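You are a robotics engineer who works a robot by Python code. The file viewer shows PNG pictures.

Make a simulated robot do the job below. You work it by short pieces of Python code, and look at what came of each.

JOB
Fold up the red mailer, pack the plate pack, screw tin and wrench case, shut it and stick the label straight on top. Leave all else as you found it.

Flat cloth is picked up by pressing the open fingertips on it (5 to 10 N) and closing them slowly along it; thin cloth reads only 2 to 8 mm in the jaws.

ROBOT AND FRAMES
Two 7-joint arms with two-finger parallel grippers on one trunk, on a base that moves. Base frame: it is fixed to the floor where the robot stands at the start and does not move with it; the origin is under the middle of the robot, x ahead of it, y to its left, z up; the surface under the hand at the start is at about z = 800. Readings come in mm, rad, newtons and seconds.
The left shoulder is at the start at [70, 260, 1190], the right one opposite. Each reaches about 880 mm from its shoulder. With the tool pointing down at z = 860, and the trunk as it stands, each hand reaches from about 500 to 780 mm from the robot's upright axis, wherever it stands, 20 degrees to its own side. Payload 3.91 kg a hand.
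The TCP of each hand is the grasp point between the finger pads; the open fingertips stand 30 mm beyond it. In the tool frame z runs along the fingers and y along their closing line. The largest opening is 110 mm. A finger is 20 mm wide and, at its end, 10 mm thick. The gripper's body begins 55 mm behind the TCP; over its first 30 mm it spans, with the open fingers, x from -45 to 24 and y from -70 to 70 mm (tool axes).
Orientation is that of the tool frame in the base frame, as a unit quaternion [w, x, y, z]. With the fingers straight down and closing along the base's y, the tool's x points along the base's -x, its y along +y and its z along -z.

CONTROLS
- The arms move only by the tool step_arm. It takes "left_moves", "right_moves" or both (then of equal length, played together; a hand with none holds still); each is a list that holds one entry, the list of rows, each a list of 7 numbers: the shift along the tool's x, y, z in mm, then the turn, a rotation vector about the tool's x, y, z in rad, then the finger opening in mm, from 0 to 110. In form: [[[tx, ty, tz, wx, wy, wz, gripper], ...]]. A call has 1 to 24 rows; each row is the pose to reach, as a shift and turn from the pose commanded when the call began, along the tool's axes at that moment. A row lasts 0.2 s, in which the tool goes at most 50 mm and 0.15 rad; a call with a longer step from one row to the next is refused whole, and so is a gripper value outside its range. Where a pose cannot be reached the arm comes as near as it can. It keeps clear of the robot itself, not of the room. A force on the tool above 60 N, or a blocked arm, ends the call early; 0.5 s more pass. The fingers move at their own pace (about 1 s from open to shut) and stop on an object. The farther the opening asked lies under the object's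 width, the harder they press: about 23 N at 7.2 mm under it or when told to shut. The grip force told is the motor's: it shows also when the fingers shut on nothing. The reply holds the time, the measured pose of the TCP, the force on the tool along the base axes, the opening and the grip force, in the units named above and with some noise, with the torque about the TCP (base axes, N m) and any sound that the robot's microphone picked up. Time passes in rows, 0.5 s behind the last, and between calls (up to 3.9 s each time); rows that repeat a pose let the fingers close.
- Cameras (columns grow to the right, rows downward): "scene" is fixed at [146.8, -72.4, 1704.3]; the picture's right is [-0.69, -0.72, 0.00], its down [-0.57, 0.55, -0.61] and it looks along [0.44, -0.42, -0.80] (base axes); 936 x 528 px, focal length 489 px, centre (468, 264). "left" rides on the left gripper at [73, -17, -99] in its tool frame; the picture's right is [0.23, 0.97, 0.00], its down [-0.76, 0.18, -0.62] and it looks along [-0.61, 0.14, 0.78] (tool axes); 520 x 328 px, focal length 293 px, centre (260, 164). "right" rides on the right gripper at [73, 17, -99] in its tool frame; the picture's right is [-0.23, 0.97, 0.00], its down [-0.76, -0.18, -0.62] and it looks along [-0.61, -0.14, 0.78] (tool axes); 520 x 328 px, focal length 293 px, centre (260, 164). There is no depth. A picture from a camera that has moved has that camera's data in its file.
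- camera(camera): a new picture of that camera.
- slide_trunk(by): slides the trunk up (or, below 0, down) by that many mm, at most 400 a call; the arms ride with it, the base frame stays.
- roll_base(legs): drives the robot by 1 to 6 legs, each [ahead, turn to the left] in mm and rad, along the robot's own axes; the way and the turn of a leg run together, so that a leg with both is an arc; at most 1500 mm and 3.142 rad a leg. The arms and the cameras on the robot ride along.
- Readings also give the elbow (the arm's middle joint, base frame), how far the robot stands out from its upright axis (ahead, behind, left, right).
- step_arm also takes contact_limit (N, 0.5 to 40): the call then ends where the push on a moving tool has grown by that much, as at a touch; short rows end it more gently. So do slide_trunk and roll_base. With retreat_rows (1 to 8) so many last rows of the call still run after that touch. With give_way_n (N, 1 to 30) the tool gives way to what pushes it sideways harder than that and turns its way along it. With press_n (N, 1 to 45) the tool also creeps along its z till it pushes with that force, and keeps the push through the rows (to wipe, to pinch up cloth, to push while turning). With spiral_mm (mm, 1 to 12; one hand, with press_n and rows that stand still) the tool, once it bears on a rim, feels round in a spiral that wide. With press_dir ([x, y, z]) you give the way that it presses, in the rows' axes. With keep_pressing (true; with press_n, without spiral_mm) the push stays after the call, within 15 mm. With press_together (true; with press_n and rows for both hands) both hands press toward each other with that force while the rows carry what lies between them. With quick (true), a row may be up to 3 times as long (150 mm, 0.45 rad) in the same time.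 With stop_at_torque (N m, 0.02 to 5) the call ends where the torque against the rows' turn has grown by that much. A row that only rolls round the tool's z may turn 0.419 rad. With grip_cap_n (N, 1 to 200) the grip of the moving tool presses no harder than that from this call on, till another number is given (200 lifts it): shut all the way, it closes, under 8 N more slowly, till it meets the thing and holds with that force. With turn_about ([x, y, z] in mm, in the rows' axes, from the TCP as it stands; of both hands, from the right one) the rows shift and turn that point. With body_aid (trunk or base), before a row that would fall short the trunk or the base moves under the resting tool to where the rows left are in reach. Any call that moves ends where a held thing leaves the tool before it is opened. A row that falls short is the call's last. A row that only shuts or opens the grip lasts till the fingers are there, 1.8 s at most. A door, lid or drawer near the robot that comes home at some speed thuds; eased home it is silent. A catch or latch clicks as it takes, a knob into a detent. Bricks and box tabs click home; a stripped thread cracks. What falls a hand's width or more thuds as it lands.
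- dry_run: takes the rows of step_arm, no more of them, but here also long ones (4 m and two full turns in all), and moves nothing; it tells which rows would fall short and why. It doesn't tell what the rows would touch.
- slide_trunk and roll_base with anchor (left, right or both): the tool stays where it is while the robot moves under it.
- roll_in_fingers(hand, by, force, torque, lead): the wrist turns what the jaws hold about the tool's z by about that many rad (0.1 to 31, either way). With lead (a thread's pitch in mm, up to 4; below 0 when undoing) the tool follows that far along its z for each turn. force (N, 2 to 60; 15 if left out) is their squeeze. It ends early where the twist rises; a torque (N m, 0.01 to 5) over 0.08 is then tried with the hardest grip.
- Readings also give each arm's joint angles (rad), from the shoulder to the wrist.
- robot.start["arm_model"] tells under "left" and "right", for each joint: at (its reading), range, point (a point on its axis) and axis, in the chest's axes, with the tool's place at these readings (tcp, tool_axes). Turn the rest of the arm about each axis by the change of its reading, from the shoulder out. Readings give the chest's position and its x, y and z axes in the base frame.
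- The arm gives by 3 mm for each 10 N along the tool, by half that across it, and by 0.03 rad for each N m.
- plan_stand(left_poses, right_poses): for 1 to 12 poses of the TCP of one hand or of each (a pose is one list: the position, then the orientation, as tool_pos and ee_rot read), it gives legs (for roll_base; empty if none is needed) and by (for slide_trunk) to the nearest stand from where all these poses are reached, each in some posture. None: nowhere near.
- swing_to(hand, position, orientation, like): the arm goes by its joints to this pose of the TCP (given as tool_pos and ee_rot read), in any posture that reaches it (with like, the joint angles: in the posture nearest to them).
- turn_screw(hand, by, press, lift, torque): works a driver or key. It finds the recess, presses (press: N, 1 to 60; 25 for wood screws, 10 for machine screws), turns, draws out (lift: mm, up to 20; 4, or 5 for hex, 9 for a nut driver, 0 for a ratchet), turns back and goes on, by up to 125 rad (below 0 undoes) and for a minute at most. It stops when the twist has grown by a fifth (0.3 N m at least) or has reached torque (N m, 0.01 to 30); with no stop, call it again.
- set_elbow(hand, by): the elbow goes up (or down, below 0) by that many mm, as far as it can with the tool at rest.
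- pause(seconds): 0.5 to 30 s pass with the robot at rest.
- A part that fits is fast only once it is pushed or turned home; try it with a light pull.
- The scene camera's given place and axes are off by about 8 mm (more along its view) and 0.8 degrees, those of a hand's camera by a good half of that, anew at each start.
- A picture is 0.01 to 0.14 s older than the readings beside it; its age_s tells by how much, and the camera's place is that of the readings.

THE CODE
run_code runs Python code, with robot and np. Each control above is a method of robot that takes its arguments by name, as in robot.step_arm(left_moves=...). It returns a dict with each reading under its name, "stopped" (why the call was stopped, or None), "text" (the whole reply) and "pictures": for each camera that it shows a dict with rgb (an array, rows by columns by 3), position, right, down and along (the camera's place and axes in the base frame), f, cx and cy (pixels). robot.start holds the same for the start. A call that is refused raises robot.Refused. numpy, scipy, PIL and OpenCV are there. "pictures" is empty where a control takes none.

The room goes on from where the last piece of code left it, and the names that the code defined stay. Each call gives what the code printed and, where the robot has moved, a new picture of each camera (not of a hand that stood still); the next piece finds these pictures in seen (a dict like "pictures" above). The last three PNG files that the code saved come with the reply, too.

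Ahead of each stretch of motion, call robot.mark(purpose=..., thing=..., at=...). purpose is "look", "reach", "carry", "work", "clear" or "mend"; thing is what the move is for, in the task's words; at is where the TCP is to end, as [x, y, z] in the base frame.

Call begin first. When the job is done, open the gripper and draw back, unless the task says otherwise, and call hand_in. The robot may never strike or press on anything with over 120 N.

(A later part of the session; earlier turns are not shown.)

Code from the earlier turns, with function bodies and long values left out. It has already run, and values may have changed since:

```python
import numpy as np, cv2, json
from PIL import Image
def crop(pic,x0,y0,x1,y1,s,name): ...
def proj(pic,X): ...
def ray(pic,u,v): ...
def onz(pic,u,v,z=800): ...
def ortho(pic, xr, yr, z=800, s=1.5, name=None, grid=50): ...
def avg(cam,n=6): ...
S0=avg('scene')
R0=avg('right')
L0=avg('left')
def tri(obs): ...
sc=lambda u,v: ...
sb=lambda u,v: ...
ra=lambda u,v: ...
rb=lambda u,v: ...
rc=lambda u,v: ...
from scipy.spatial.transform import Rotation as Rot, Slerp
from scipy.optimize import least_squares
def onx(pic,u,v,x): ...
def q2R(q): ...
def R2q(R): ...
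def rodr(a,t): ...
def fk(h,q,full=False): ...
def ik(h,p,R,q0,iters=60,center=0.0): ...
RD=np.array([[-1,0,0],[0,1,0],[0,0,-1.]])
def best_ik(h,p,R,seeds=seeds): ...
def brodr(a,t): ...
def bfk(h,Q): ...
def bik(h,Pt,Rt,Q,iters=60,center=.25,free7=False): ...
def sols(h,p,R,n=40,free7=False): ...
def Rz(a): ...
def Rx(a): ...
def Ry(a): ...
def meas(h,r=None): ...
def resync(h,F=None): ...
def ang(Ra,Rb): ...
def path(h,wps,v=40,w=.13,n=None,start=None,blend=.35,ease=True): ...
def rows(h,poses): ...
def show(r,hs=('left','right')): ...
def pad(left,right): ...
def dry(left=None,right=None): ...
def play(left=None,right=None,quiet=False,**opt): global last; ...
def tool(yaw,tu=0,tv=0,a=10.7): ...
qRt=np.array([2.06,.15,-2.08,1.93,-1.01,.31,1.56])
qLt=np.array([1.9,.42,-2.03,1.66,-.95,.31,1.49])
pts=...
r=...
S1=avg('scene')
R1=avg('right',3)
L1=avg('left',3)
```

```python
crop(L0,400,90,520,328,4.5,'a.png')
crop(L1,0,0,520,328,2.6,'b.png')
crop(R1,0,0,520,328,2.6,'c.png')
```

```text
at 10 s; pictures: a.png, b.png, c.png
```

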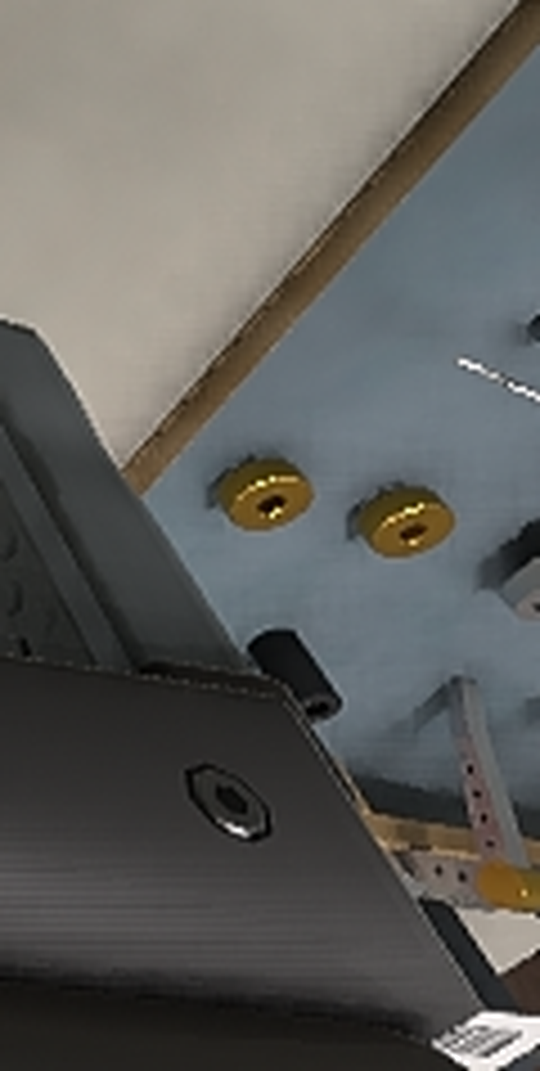

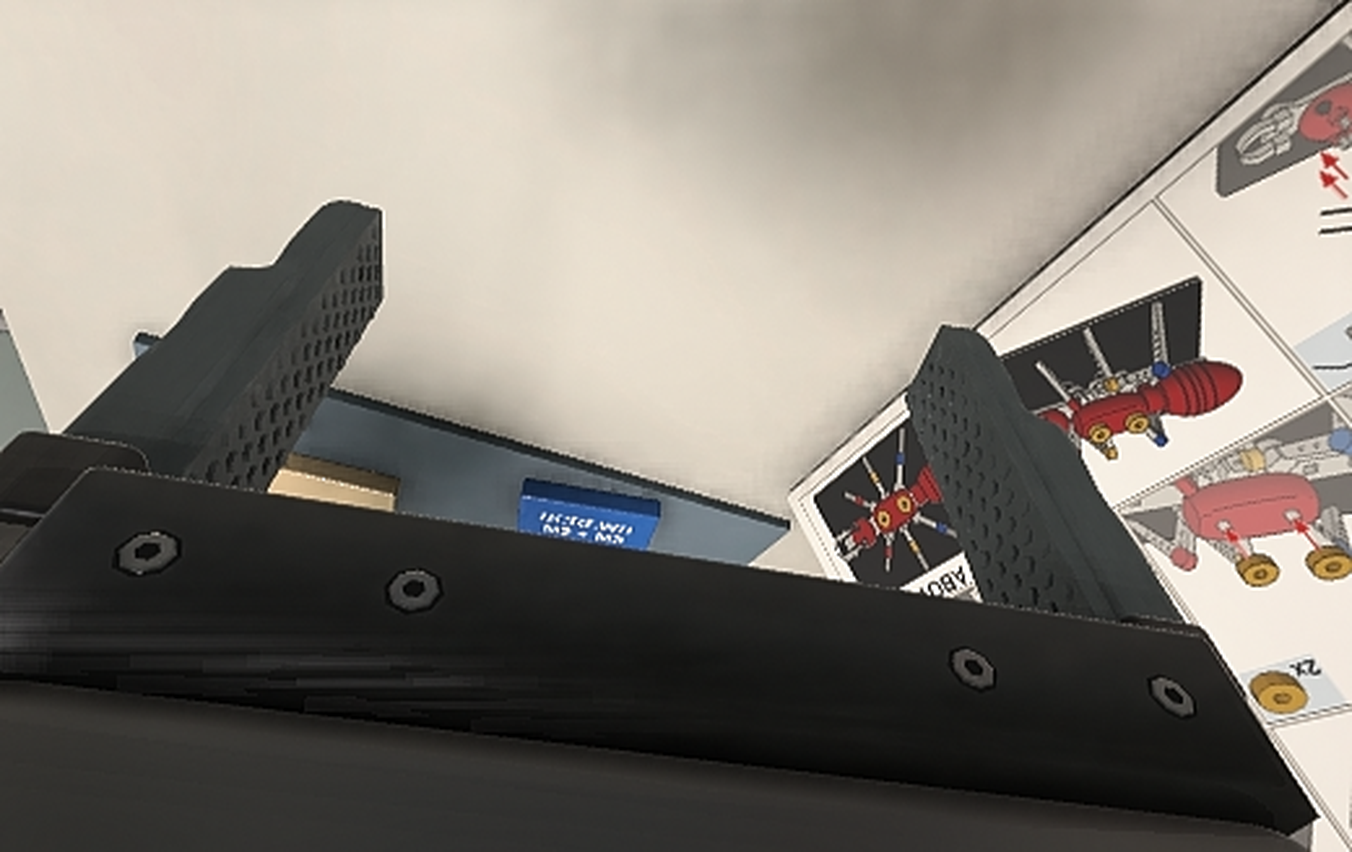

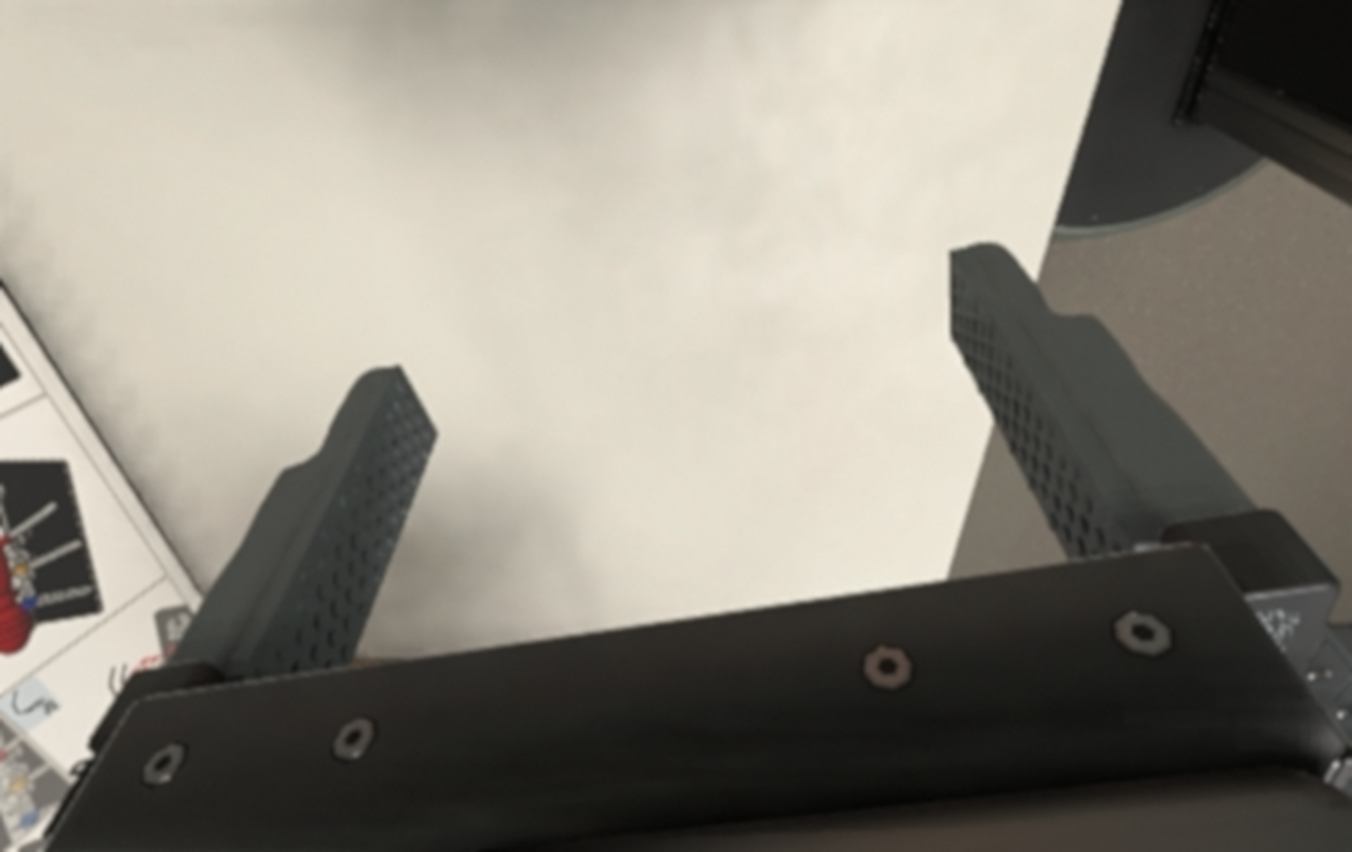

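```python
robot.mark(purpose='reach',thing='red mailer',at=[467,-685,980])
r=robot.roll_base(legs=[[-94,-np.pi/2]]); last=r; resync('left'); resync('right'); show(r); print(r['robot x, y, heading'])
```

```text
t 14.3 stopped: None
  left [  89.6 -509.1  969.9] err [0. 0. 0.] 0.0 F [-0.4, 0.4, 0.1] T [0.01, 0.02, -0.01] gap 110.0 0.0 q [ 1.87  0.43 -1.97  1.65 -1.01  0.29  1.46]
  right [-132.3 -409.4  978.8] err [0. 0. 0.] 0.0 F [0.2, 0.9, -0.3] T [0.0, 0.0, 0.02] gap 109.9 0.0 q [ 2.02  0.16 -2.03  1.92 -1.06  0.3   1.55]
[-59.4, 61.6, -1.552]
at 14 s; pictures: scene, right, left
```

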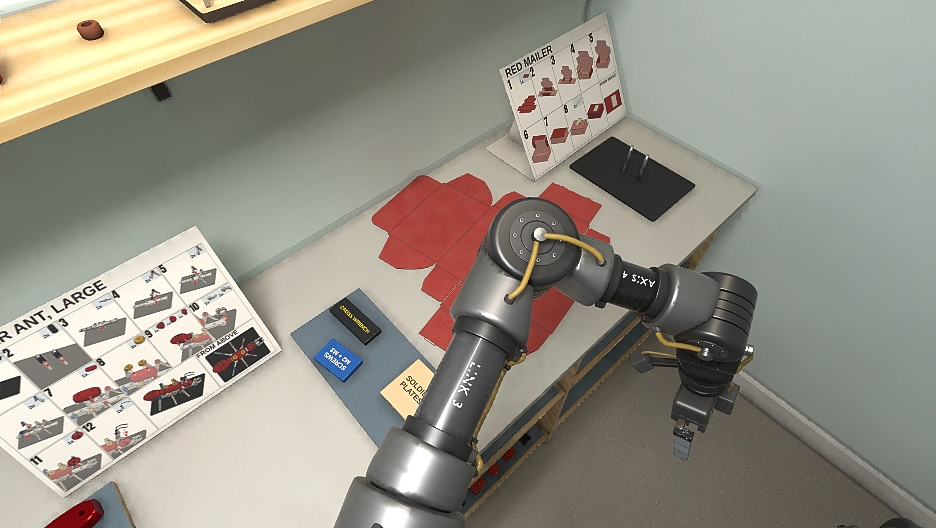

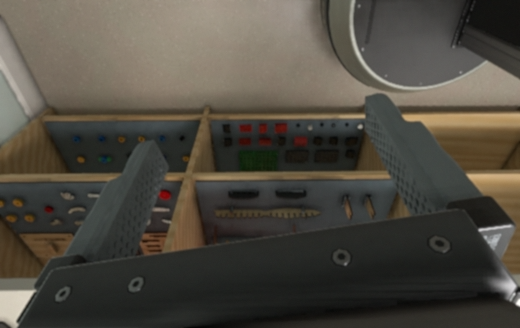

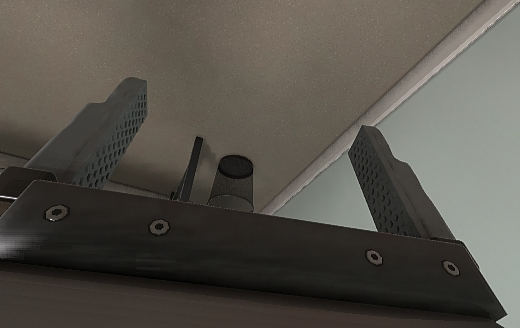

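```python
R2=avg('right',4); S2=avg('scene',4)
Image.fromarray(np.clip(R2['rgb'][100:300,:][::-1,::-1]*1.8,0,255).astype(np.uint8)).resize((1560,600),Image.LANCZOS).save('a.png')
crop(S2,270,270,480,480,6,'b.png')
```

```text
at 14 s; pictures: a.png, b.png
```

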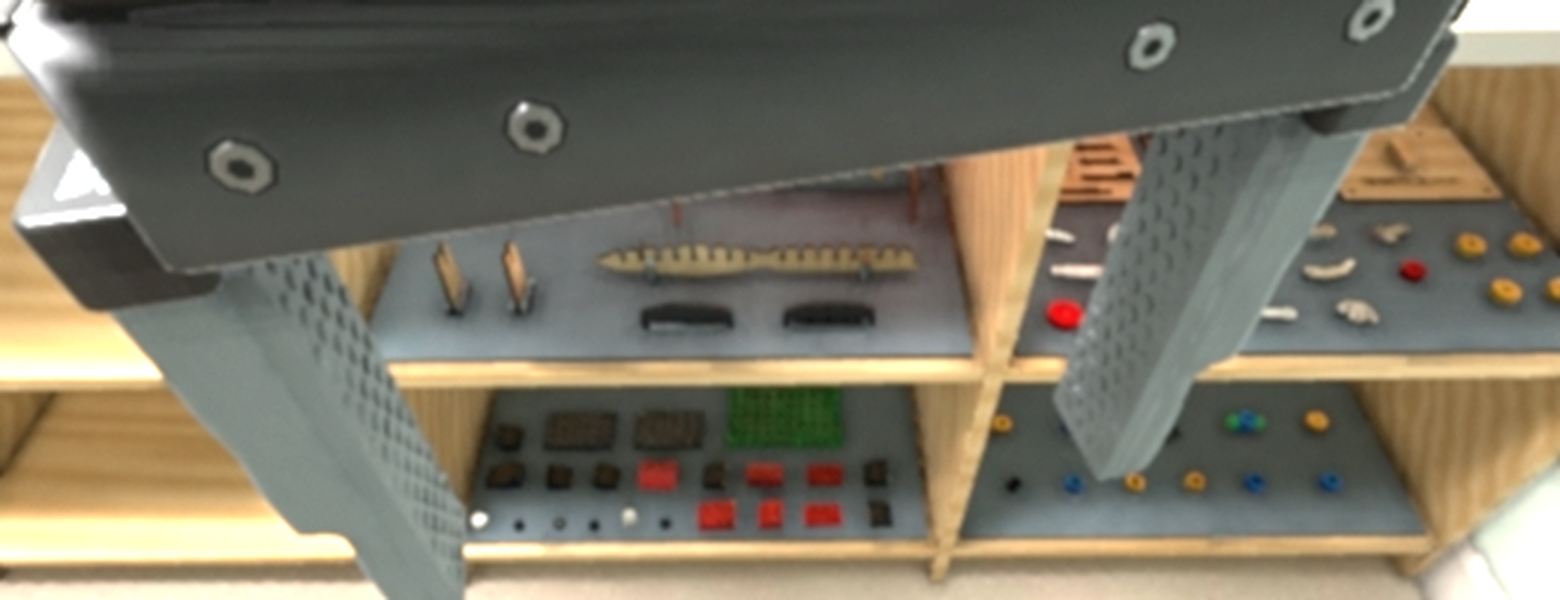

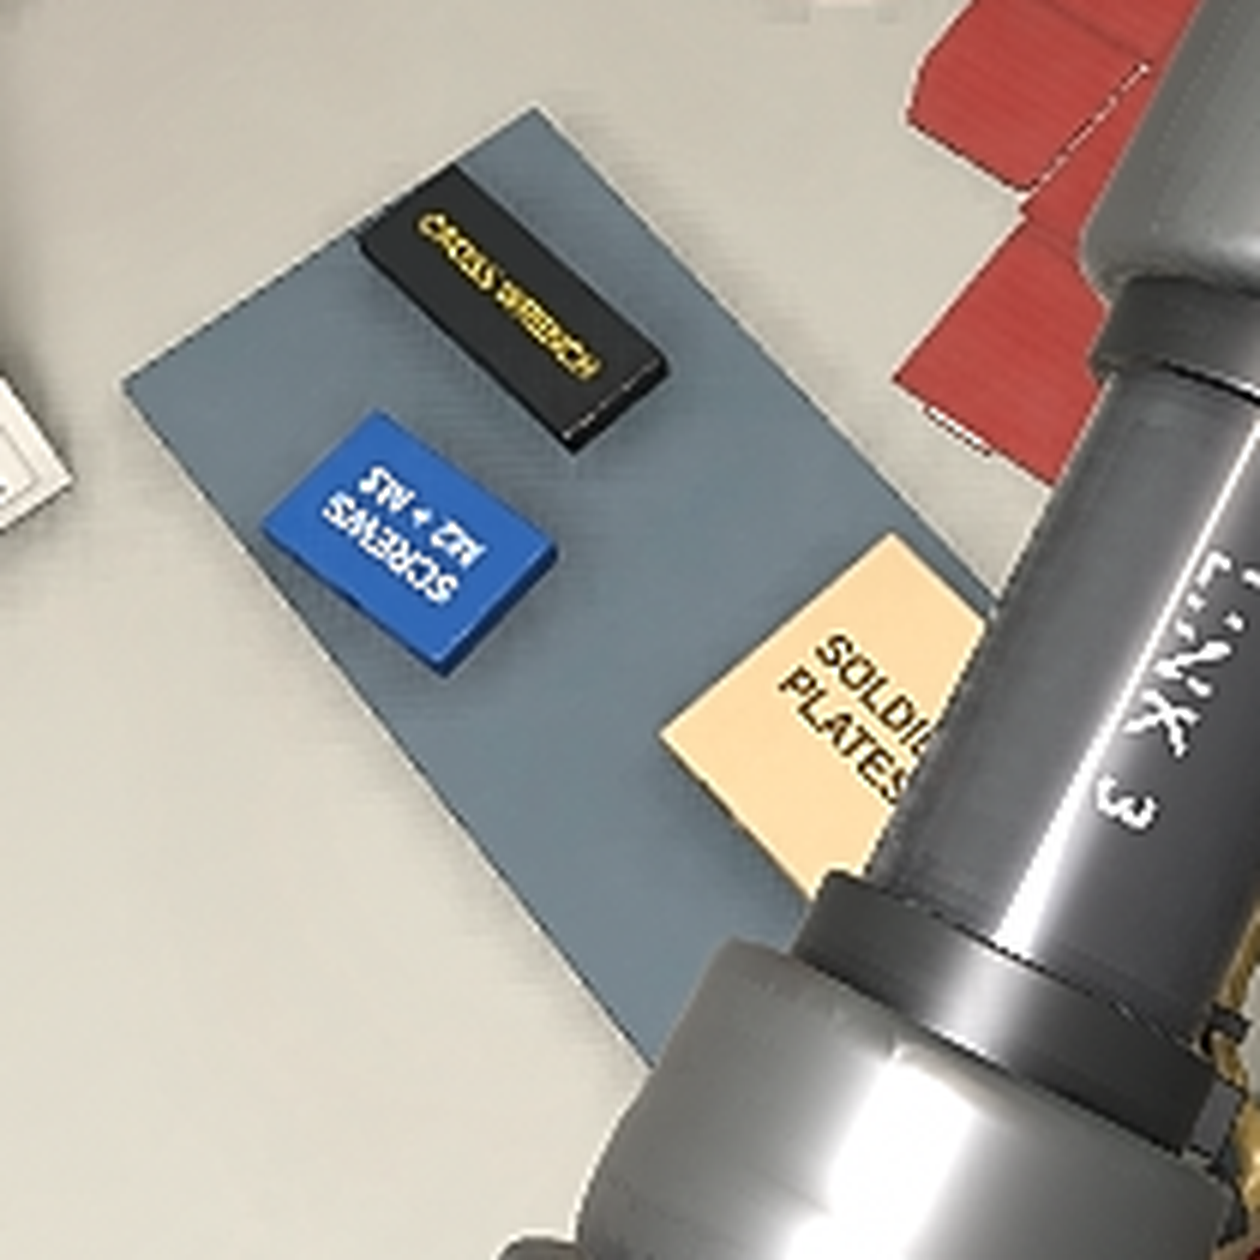

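```python
def stretch(pic,lo,hi):
    p=dict(pic); p['rgb']=np.clip((pic['rgb'].astype(float)-lo)*255/(hi-lo),0,255).astype(np.uint8); return p
crop(stretch(S2,140,240),0,100,800,528,1.9,'a.png')
crop(stretch(S1,140,240),200,100,800,528,2.4,'b.png')
```

```text
at 14 s; pictures: a.png, b.png
```

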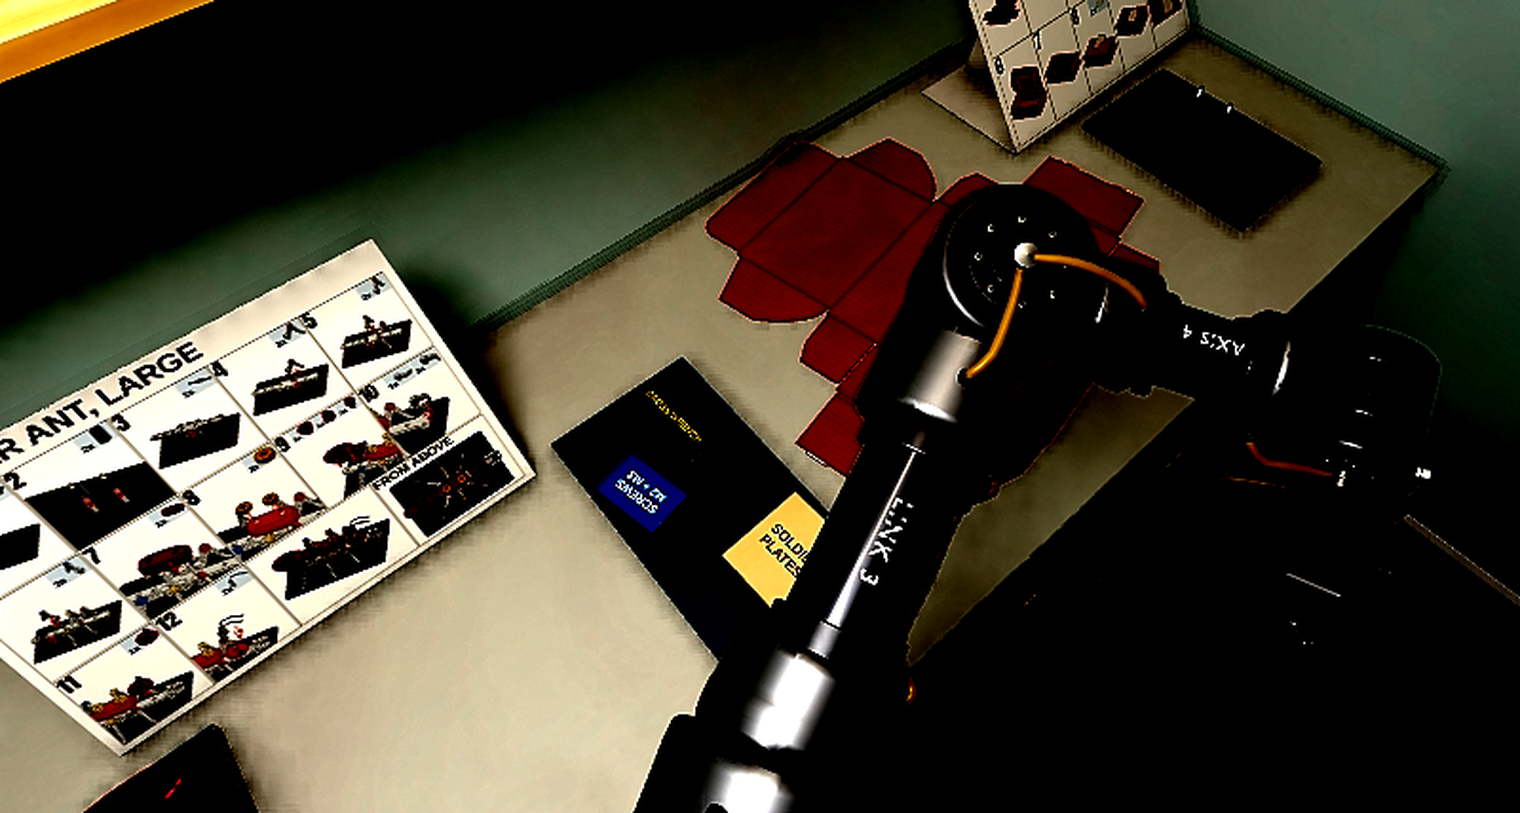

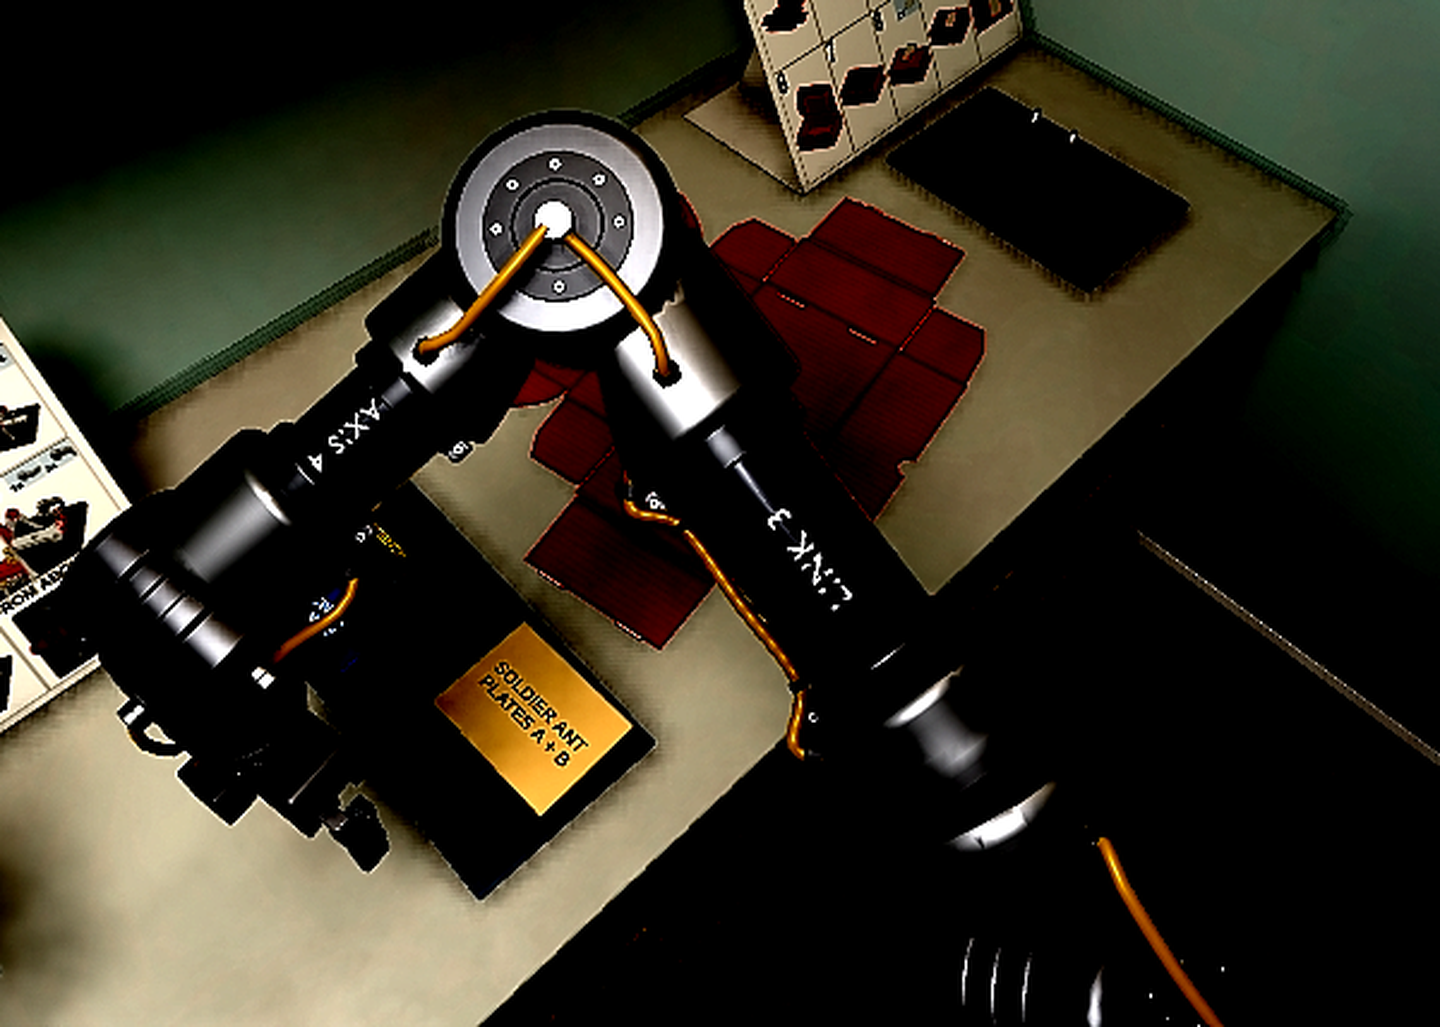

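```python
r=robot.roll_base(legs=[[620,0],[72,1.552]]); last=r; resync('left'); resync('right'); show(r); print(r['robot x, y, heading'],r['chest position'])
```

```text
t 21.8 stopped: None
  left [ 561.  -440.2  970.7] err [0. 0. 0.] 0.0 F [0.8, 0.2, -0.3] T [-0.01, 0.0, 0.01] gap 110.0 0.0 q [ 1.87  0.43 -1.97  1.66 -1.01  0.29  1.46]
  right [ 462.3 -663.   980.6] err [0. 0. 0.] 0.0 F [0.0, -0.3, -0.1] T [0.04, -0.01, 0.05] gap 109.9 0.1 q [ 2.02  0.16 -2.03  1.92 -1.06  0.3   1.54]
[-6.9, -589.0, 0.014] [-5.8, -588.0, 1189.2]
at 22 s; pictures: scene, right, left
```

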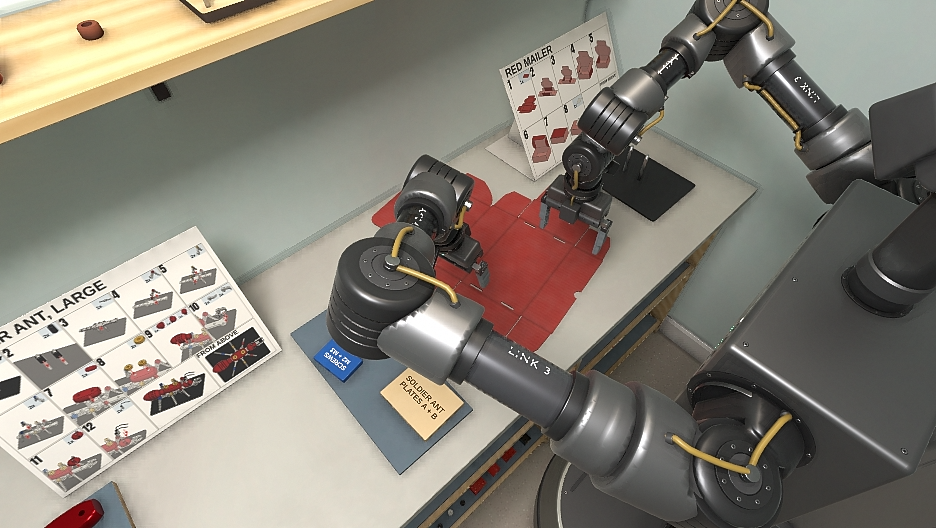

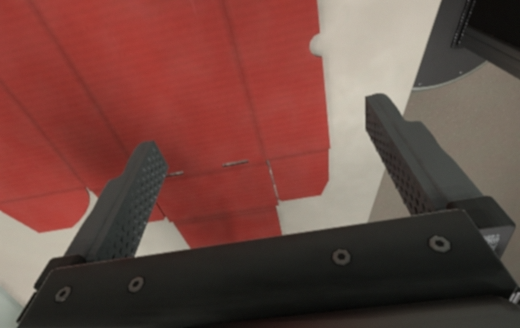

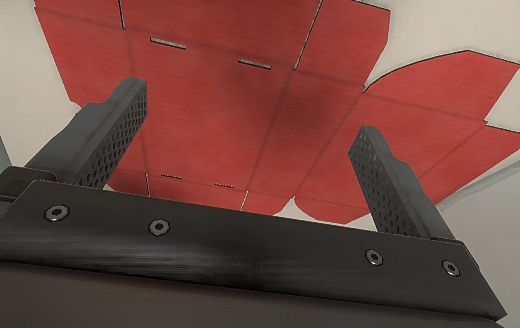

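```python
R3=avg('right',4); L3=avg('left',4); S3=avg('scene',4)
crop(L3,30,0,290,225,5.5,'a.png'); crop(L3,260,0,520,230,5.5,'b.png'); crop(R3,0,0,360,260,4,'c.png')
```

```text
at 22 s; pictures: a.png, b.png, c.png
```

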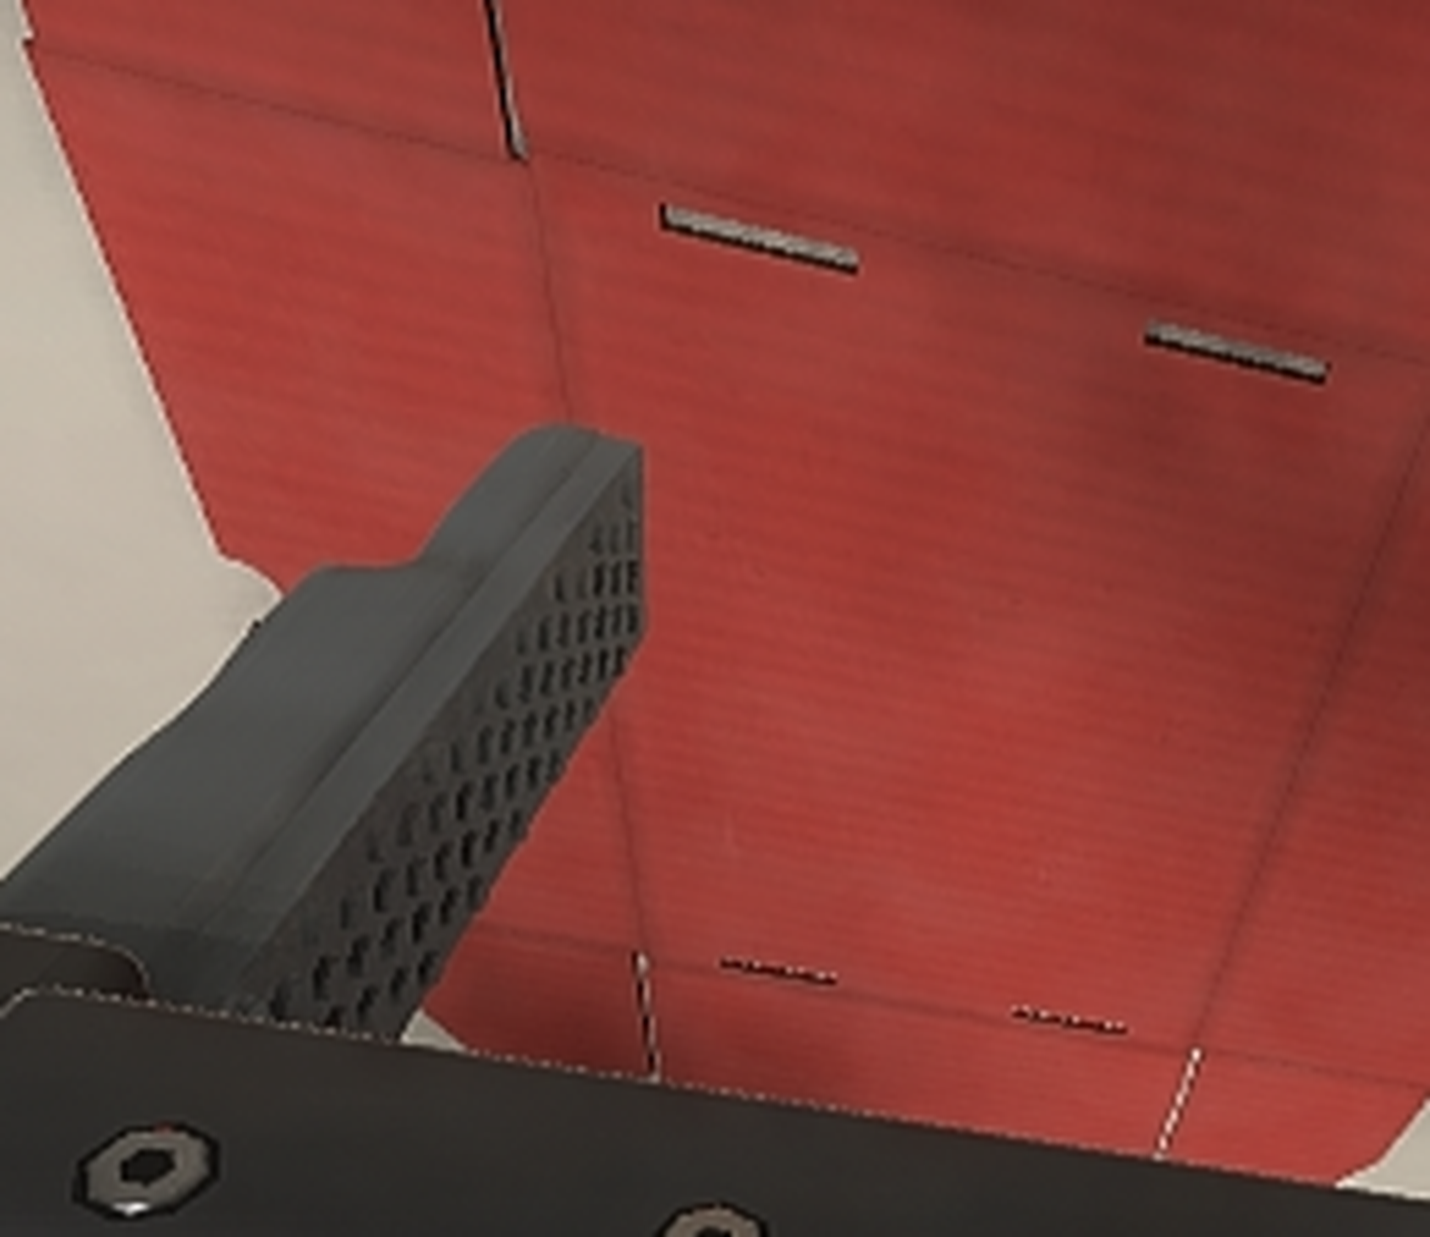

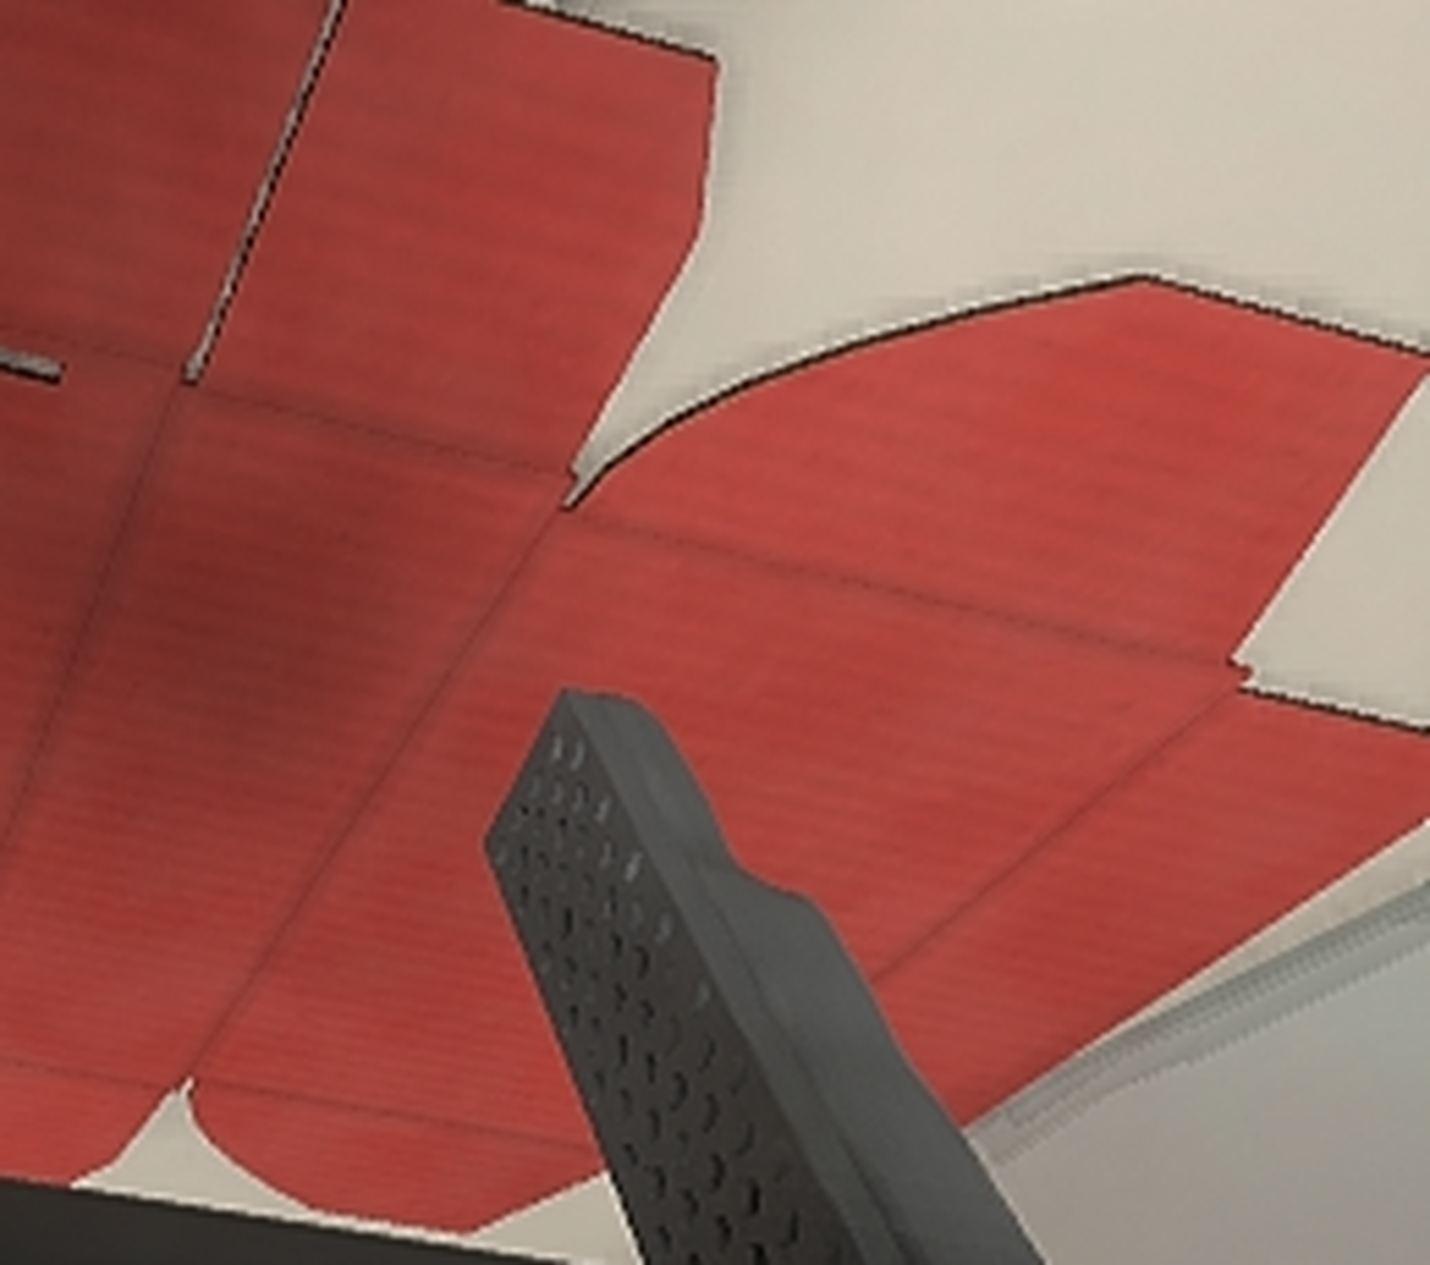

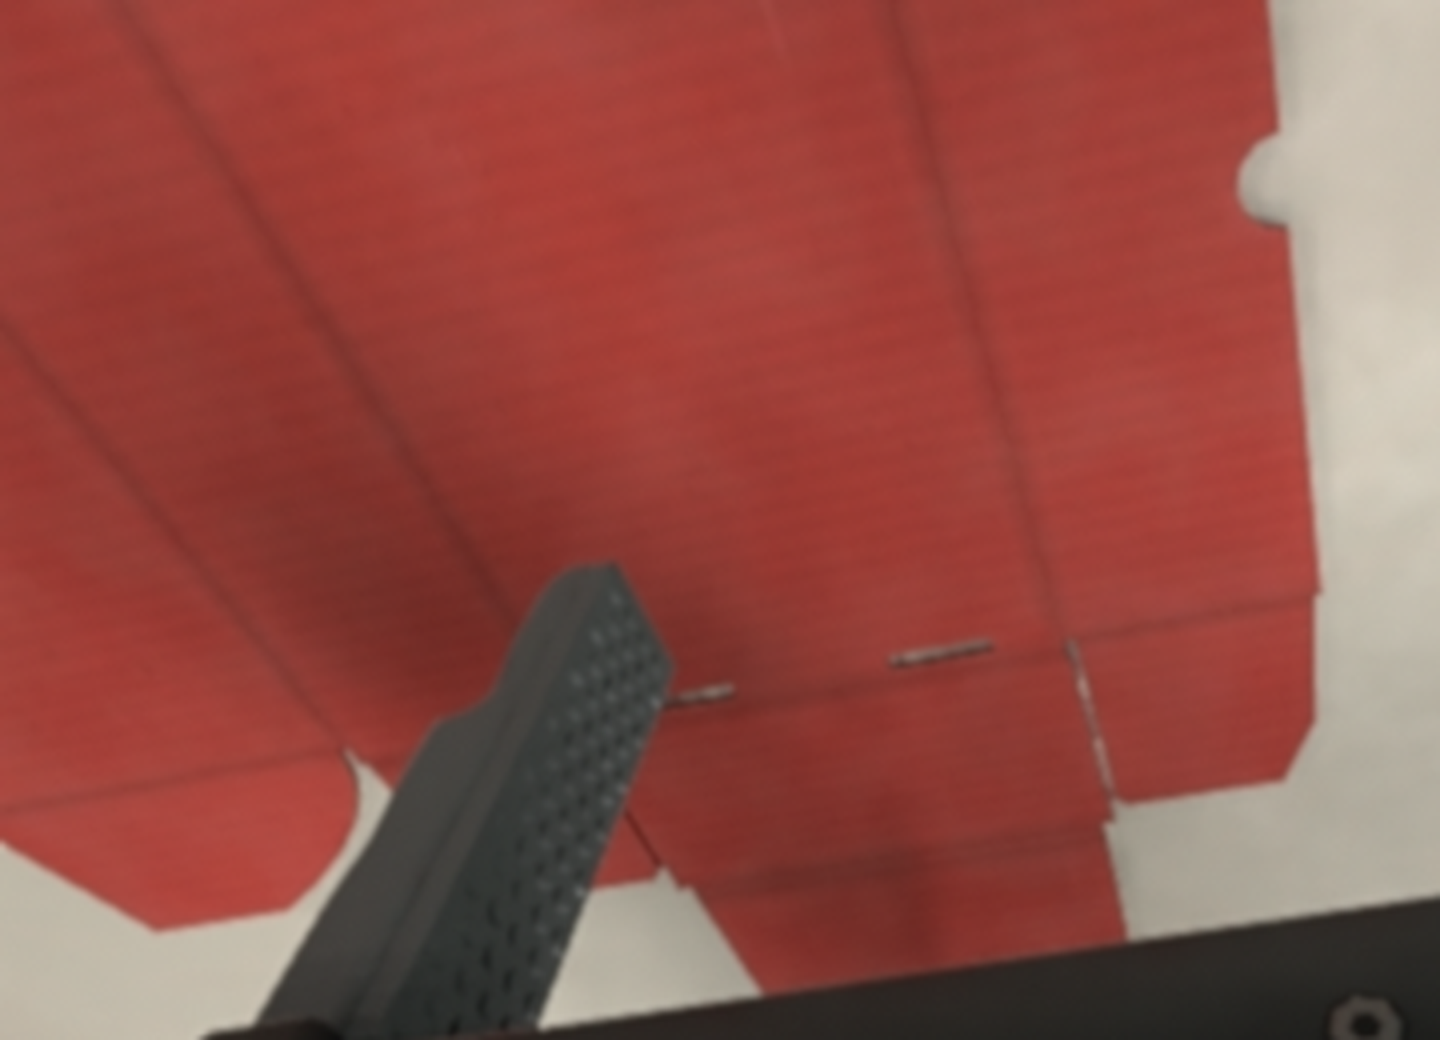

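```python
la=lambda u,v:(30+u/5.5,v/5.5); lb=lambda u,v:(260+u/5.5,v/5.5); r3=lambda u,v:(u/4,v/4)
# name: (u,v) guess for the left one; side +1 left, -1 right
G=dict(cB=(80,121),cF=(-80,121),sFf=(-58,116),sFb=(-25,116),sBf=(25,116),sBb=(58,116),fT=(-155,121),eF1=(-138,192),eF2=(-152,170),sideF=(-80,200),sideB=(80,200),innF=(-75,280),bT=(155,121),eB1=(138,192),eB2=(152,170),w1=(230,180),w2=(280,180),wr=(305,112),lidC=(310,112),lidH=(157,112),notch=(-155,11))
OB=[]
def ob(pic,cam,name,side,uv): OB.append((pic,cam,name,side,np.array(uv,float)))
mp=dict(baseBL='cB',baseFL='cF',slotF_f='sFf',slotF_b='sFb',slotB_f='sBf',slotB_b='sBb',frontTL='fT',earFL1='eF1',earFL2='eF2',sideF='sideF',sideB='sideB',innerF='innF',earBL1='eB1',earBL2='eB2')
for k,n in mp.items(): ob(S0,'scene',n,1,pts[k][0] if isinstance(pts,dict) else None) if False else None
PT={
'cB':(sc(409,249),rc(434,388)),'cF':(sc(892,527),ra(257,552)),'sFf':(sc(830,478),ra(282,654)),'sFb':(sc(728,417),ra(339,783)),
'sBf':(sc(578,330),rc(323,224)),'sBb':(sc(482,274),rc(371,333)),'fT':(sc(1135,670),ra(66,184)),'eF1':(sc(932,844),ra(512,94)),'eF2':(sc(1025,797),ra(352,86)),
'sideF':(sc(725,744),ra(655,393)),'sideB':(sc(239,438),rc(781,284)),'innF':(sc(518,968),ra(1121,241)),'eB1':(sc(87,318),rc(806,470)),'eB2':(sc(108,252),rc(715,532))}
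for n,(a,b) in PT.items(): ob(S0,'scene',n,1,a); ob(R0,'right',n,1,b)
for n,b in dict(cB=rb(975,892),cF=rb(570,466),fT=rb(316,197),eF1=rb(121,381),eF2=rb(160,298),sideF=rb(309,578),innF=rb(84,696)).items(): ob(R0,'right',n,-1,b)
for n,s,b in [('cB',-1,sb(1265,458)),('eB1',-1,sb(1232,250)),('eB2',-1,sb(1168,276)),('w1',-1,sb(995,170)),('w2',-1,sb(862,102)),('w1',1,sb(292,868)),('w2',1,sb(152,778)),('lidH',-1,sb(1048,370)),('lidH',1,sb(610,818)),('lidC',1,sb(226,592)),('lidC',-1,sb(668,181))]: ob(S0,'scene',n,s,b)
for n,s,b in [('cF',1,la(519,158)),('fT',1,la(24,39)),('sFf',1,la(663,217)),('sFb',1,la(857,263)),('sBf',1,la(1148,331)),('sBb',1,la(1327,373)),('cB',1,lb(190,383)),('cF',-1,la(640,953)),('cB',-1,la(1198,1049)),('sFf',-1,la(722,963)),('sFb',-1,la(836,980)),('sBf',-1,la(1013,1012)),('sBb',-1,la(1128,1030)),('notch',1,la(222,556)),('eB1',1,lb(718,63)),('eB2',1,lb(702,228)),('lidH',1,lb(567,509)),('w1',1,lb(1143,279)),('lidC',1,lb(1252,669)),('lidH',-1,lb(189,1080)),('w2',-1,lb(470,1233))]: ob(L3,'left',n,s,b)
for n,s,b in [('cF',1,r3(1071,641)),('fT',1,r3(1322,594)),('sFf',1,r3(993,645)),('sFb',1,r3(889,662)),('sBf',1,r3(734,690)),('eF1',1,r3(1285,779)),('eF2',1,r3(1315,722)),('sideF',1,r3(1115,821)),('sideB',1,r3(679,888)),('notch',1,r3(1287,225)),('notch',-1,r3(1279,132)),('lidH',1,r3(346,748)),('w1',1,r3(288,910)),('w2',1,r3(156,932))]: ob(R3,'right',n,s,b)
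def corr(pic,c):
    M=np.c_[pic['right'],pic['down'],pic['along']]; U,_,Vt=np.linalg.svd(M); M=U@Vt
    p=dict(pic); p['position']=pic['position']+M@c[3:6]; M=M@Rot.from_rotvec(c[:3]).as_matrix()
    p['right'],p['down'],p['along']=M.T; return p
# fingertip corners in the tool frame
TC={}
for h,pic in (('left',L3),('right',R3)):
    p,R=meas(h); TC[h]=dict(pic,position=R.T@(pic['position']-p),right=R.T@pic['right'],down=R.T@pic['down'],along=R.T@pic['along']); print(TC[h]['position'])
FT=[('left',(10,-55,30),la(641,445)),('left',(-10,-55,30),la(645,632)),('left',(10,55,30),lb(565,690)),('left',(-10,55,30),lb(484,845)),
    ('right',(10,55,30),ra(945,533)),('right',(-10,55,30),ra(948,745)),('right',(10,-55,30),rb(868,328)),('right',(-10,-55,30),rb(965,497))]
names=list(G); cams=['scene','left','right']
def unpack(x): return {c:x[6*i:6*i+6] for i,c in enumerate(cams)},x[18:22],{n:x[22+2*i:24+2*i] for i,n in enumerate(names)}
def res(x,parts=False):
    C,B,Gp=unpack(x); out=[]
    for pic,cam,n,s,uv in OB:
        X=np.r_[B[:2],B[3]]+Rz(B[2])@np.r_[Gp[n][0],s*Gp[n][1],0]
        out.append((proj(corr(pic,C[cam]),X)-uv)/.4)
    f=[(proj(corr(TC[h],C[h]),X)-uv)/.8 for h,X,uv in FT]
    if parts: return np.array(out)*.4,np.array(f)*.8
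    pr=[C['scene'][:3]/.01,C['scene'][3:]/8]+[C[h][:3]/.006 for h in cams[1:]]+[C[h][3:]/3.5 for h in cams[1:]]
    return np.concatenate(out+f+pr+[[(Gp['cB'][0]+Gp['cF'][0])*10],[(B[3]-802)/5]])
x0=np.r_[np.zeros(18),565,-635,10.7,802,np.array([G[n] for n in names],float).ravel()]
so=least_squares(res,x0,loss='soft_l1'); CAL,B,Gp=unpack(so.x)
print({k:v.round(4) for k,v in CAL.items()},B); print({k:v.round(1).tolist() for k,v in Gp.items()})
e,f=res(so.x,True); print(np.sqrt((e**2).mean()),f.round(1))
for o,ee in zip(OB,e):
    if np.abs(ee).max()>.8: print(o[1:4],ee.round(1))
```

```text
[ 73.49704911 -17.76361346 -98.7511408 ]
[ 71.29383706  19.35337562 -98.35204955]
{'scene': array([ 5.00000e-04, -1.24000e-02, -5.90000e-03,  1.13043e+01,
        7.06620e+00, -1.25382e+01]), 'left': array([-2.1000e-03, -8.0000e-03,  1.1000e-03,  3.4618e+00,  7.8390e-01,
       -4.3068e+00]), 'right': array([ 5.0000e-04,  4.0000e-03,  1.0000e-03, -1.8789e+00, -6.7752e+00,
       -7.9713e+00])} [ 557.01067082 -632.61975      10.80129899  800.275498  ]
{'cB': [80.8, 121.6], 'cF': [-80.8, 120.8], 'sFf': [-57.8, 116.4], 'sFb': [-25.1, 115.9], 'sBf': [25.7, 116.4], 'sBb': [58.7, 115.9], 'fT': [-156.3, 120.1], 'eF1': [-139.2, 193.6], 'eF2': [-151.1, 169.3], 'sideF': [-80.1, 200.7], 'sideB': [80.6, 200.6], 'innF': [-73.4, 282.6], 'bT': [156.3, 119.8], 'eB1': [139.5, 193.6], 'eB2': [151.5, 169.8], 'w1': [224.4, 179.8], 'w2': [280.1, 179.5], 'wr': [301.7, 106.5], 'lidC': [310.2, 112.2], 'lidH': [158.4, 112.5], 'notch': [-156.2, 10.6]}
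0.34320682090324384 [[ 0.9 -0.5]
 [ 0.7  1.8]
 [ 0.8 -0.2]
 [ 0.1  1.4]
 [-0.8 -1.5]
 [-0.9  0.6]
 [-0.8 -1.4]
 [-0.1  1. ]]
('right', 'fT', 1) [ 1.1 -0.1]
('scene', 'eB2', 1) [ 0.1 -1.2]
('right', 'cB', -1) [ 1.5 -0. ]
('left', 'cB', 1) [-0.2 -1.4]
('right', 'eF2', 1) [ 0.3 -0.9]
at 22 s; pictures: none, as the robot has not moved
```

```python
BOX=[557.,-632.6,10.8]; ZT=799.
def W(u,v,z): return np.r_[BOX[:2],ZT]+Rz(BOX[2])@np.array([u,v,z],float)
def Wd(u,v,z): return Rz(BOX[2])@np.array([u,v,z],float)
def Binv(X): return Rz(-BOX[2])@(np.array(X)-np.r_[BOX[:2],ZT])
def tool(yaw,tu=0,tv=0): return Rz(BOX[2])@Rx(tu)@Ry(tv)@Rz(yaw)@RD
def at(P,R,feat=(0,0,30),g=None): return (P-R@np.array(feat,float),R,g)
def give(R,F):
    "offset of the aim for the tool to push with F (base axes)"
    return R@((R.T@np.array(F,float))*[.15,.15,.3])
def cpic(cam,n=3): return corr(avg(cam,n),CAL[cam])
RLh=tool(270,-35); RRw=tool(90,0,-2.5)
pl=path('left',[at(W(38,68,12),RLh,(10,0,30),55)])
pr=path('right',[at(W(-164,-28,18),RRw,(0,55,30),110)],n=len(pl))
dry(pl,pr)
# the later fold, for self-collision
pr2=path('right',[at(W(-164,-28,2),RRw,(0,55,30)),at(W(-100,-28,72),RRw,(0,55,30)),at(W(-40,-28,45),RRw,(0,55,30))],start=pr[-1]); dry(pl,pr+pr2);
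```

```text
DRY every row is in reach
DRY every row is in reach
at 22 s; pictures: scene
```

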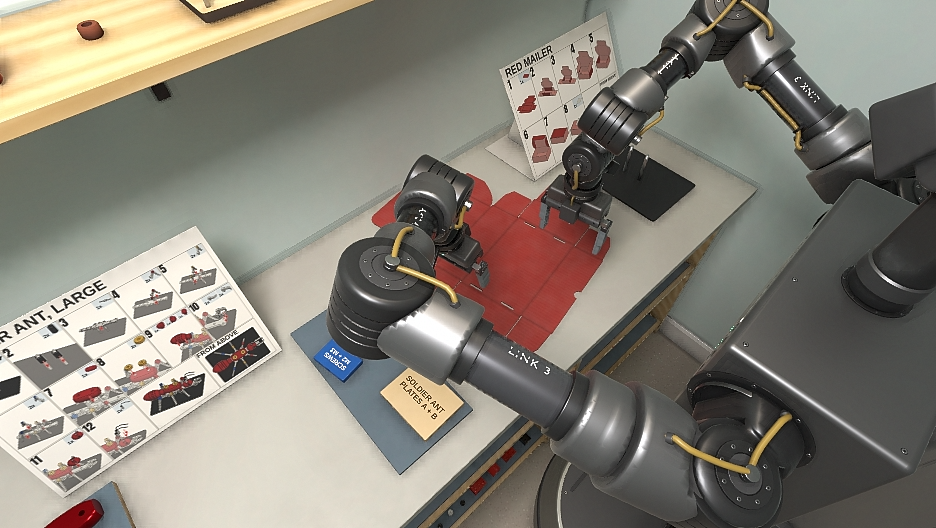

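```python
robot.mark(purpose='reach',thing='red mailer, front wall',at=list(map(float,pr[-1][0])))
r=play(pl,pr)
print(r['chest position'])
```

```text
t 23.6 stopped: None
  left [ 582.7 -550.9  841. ] err [ 2.8 -1.1 -0.3] 0.005 F [0.3, 0.6, -0.5] T [0.01, 0.02, -0.02] gap 55.0 0.0 q [ 1.48  0.34 -1.92  1.45 -0.6   0.13  1.31]
  right [ 452.5 -681.9  847. ] err [-1.3 -1.1 -2.4] 0.004 F [0.6, -0.6, 0.0] T [0.01, -0.03, -0.04] gap 109.9 0.0 q [ 1.76  0.16 -2.17  1.92 -0.97 -0.05  1.52]
   left joints allow a turn about the tool's z of : [4.712, -1.92]
   right joints allow a turn about the tool's z of : [1.571, -4.538]
[-7.0, -588.4, 1192.7]
at 24 s; pictures: scene, right, left
```

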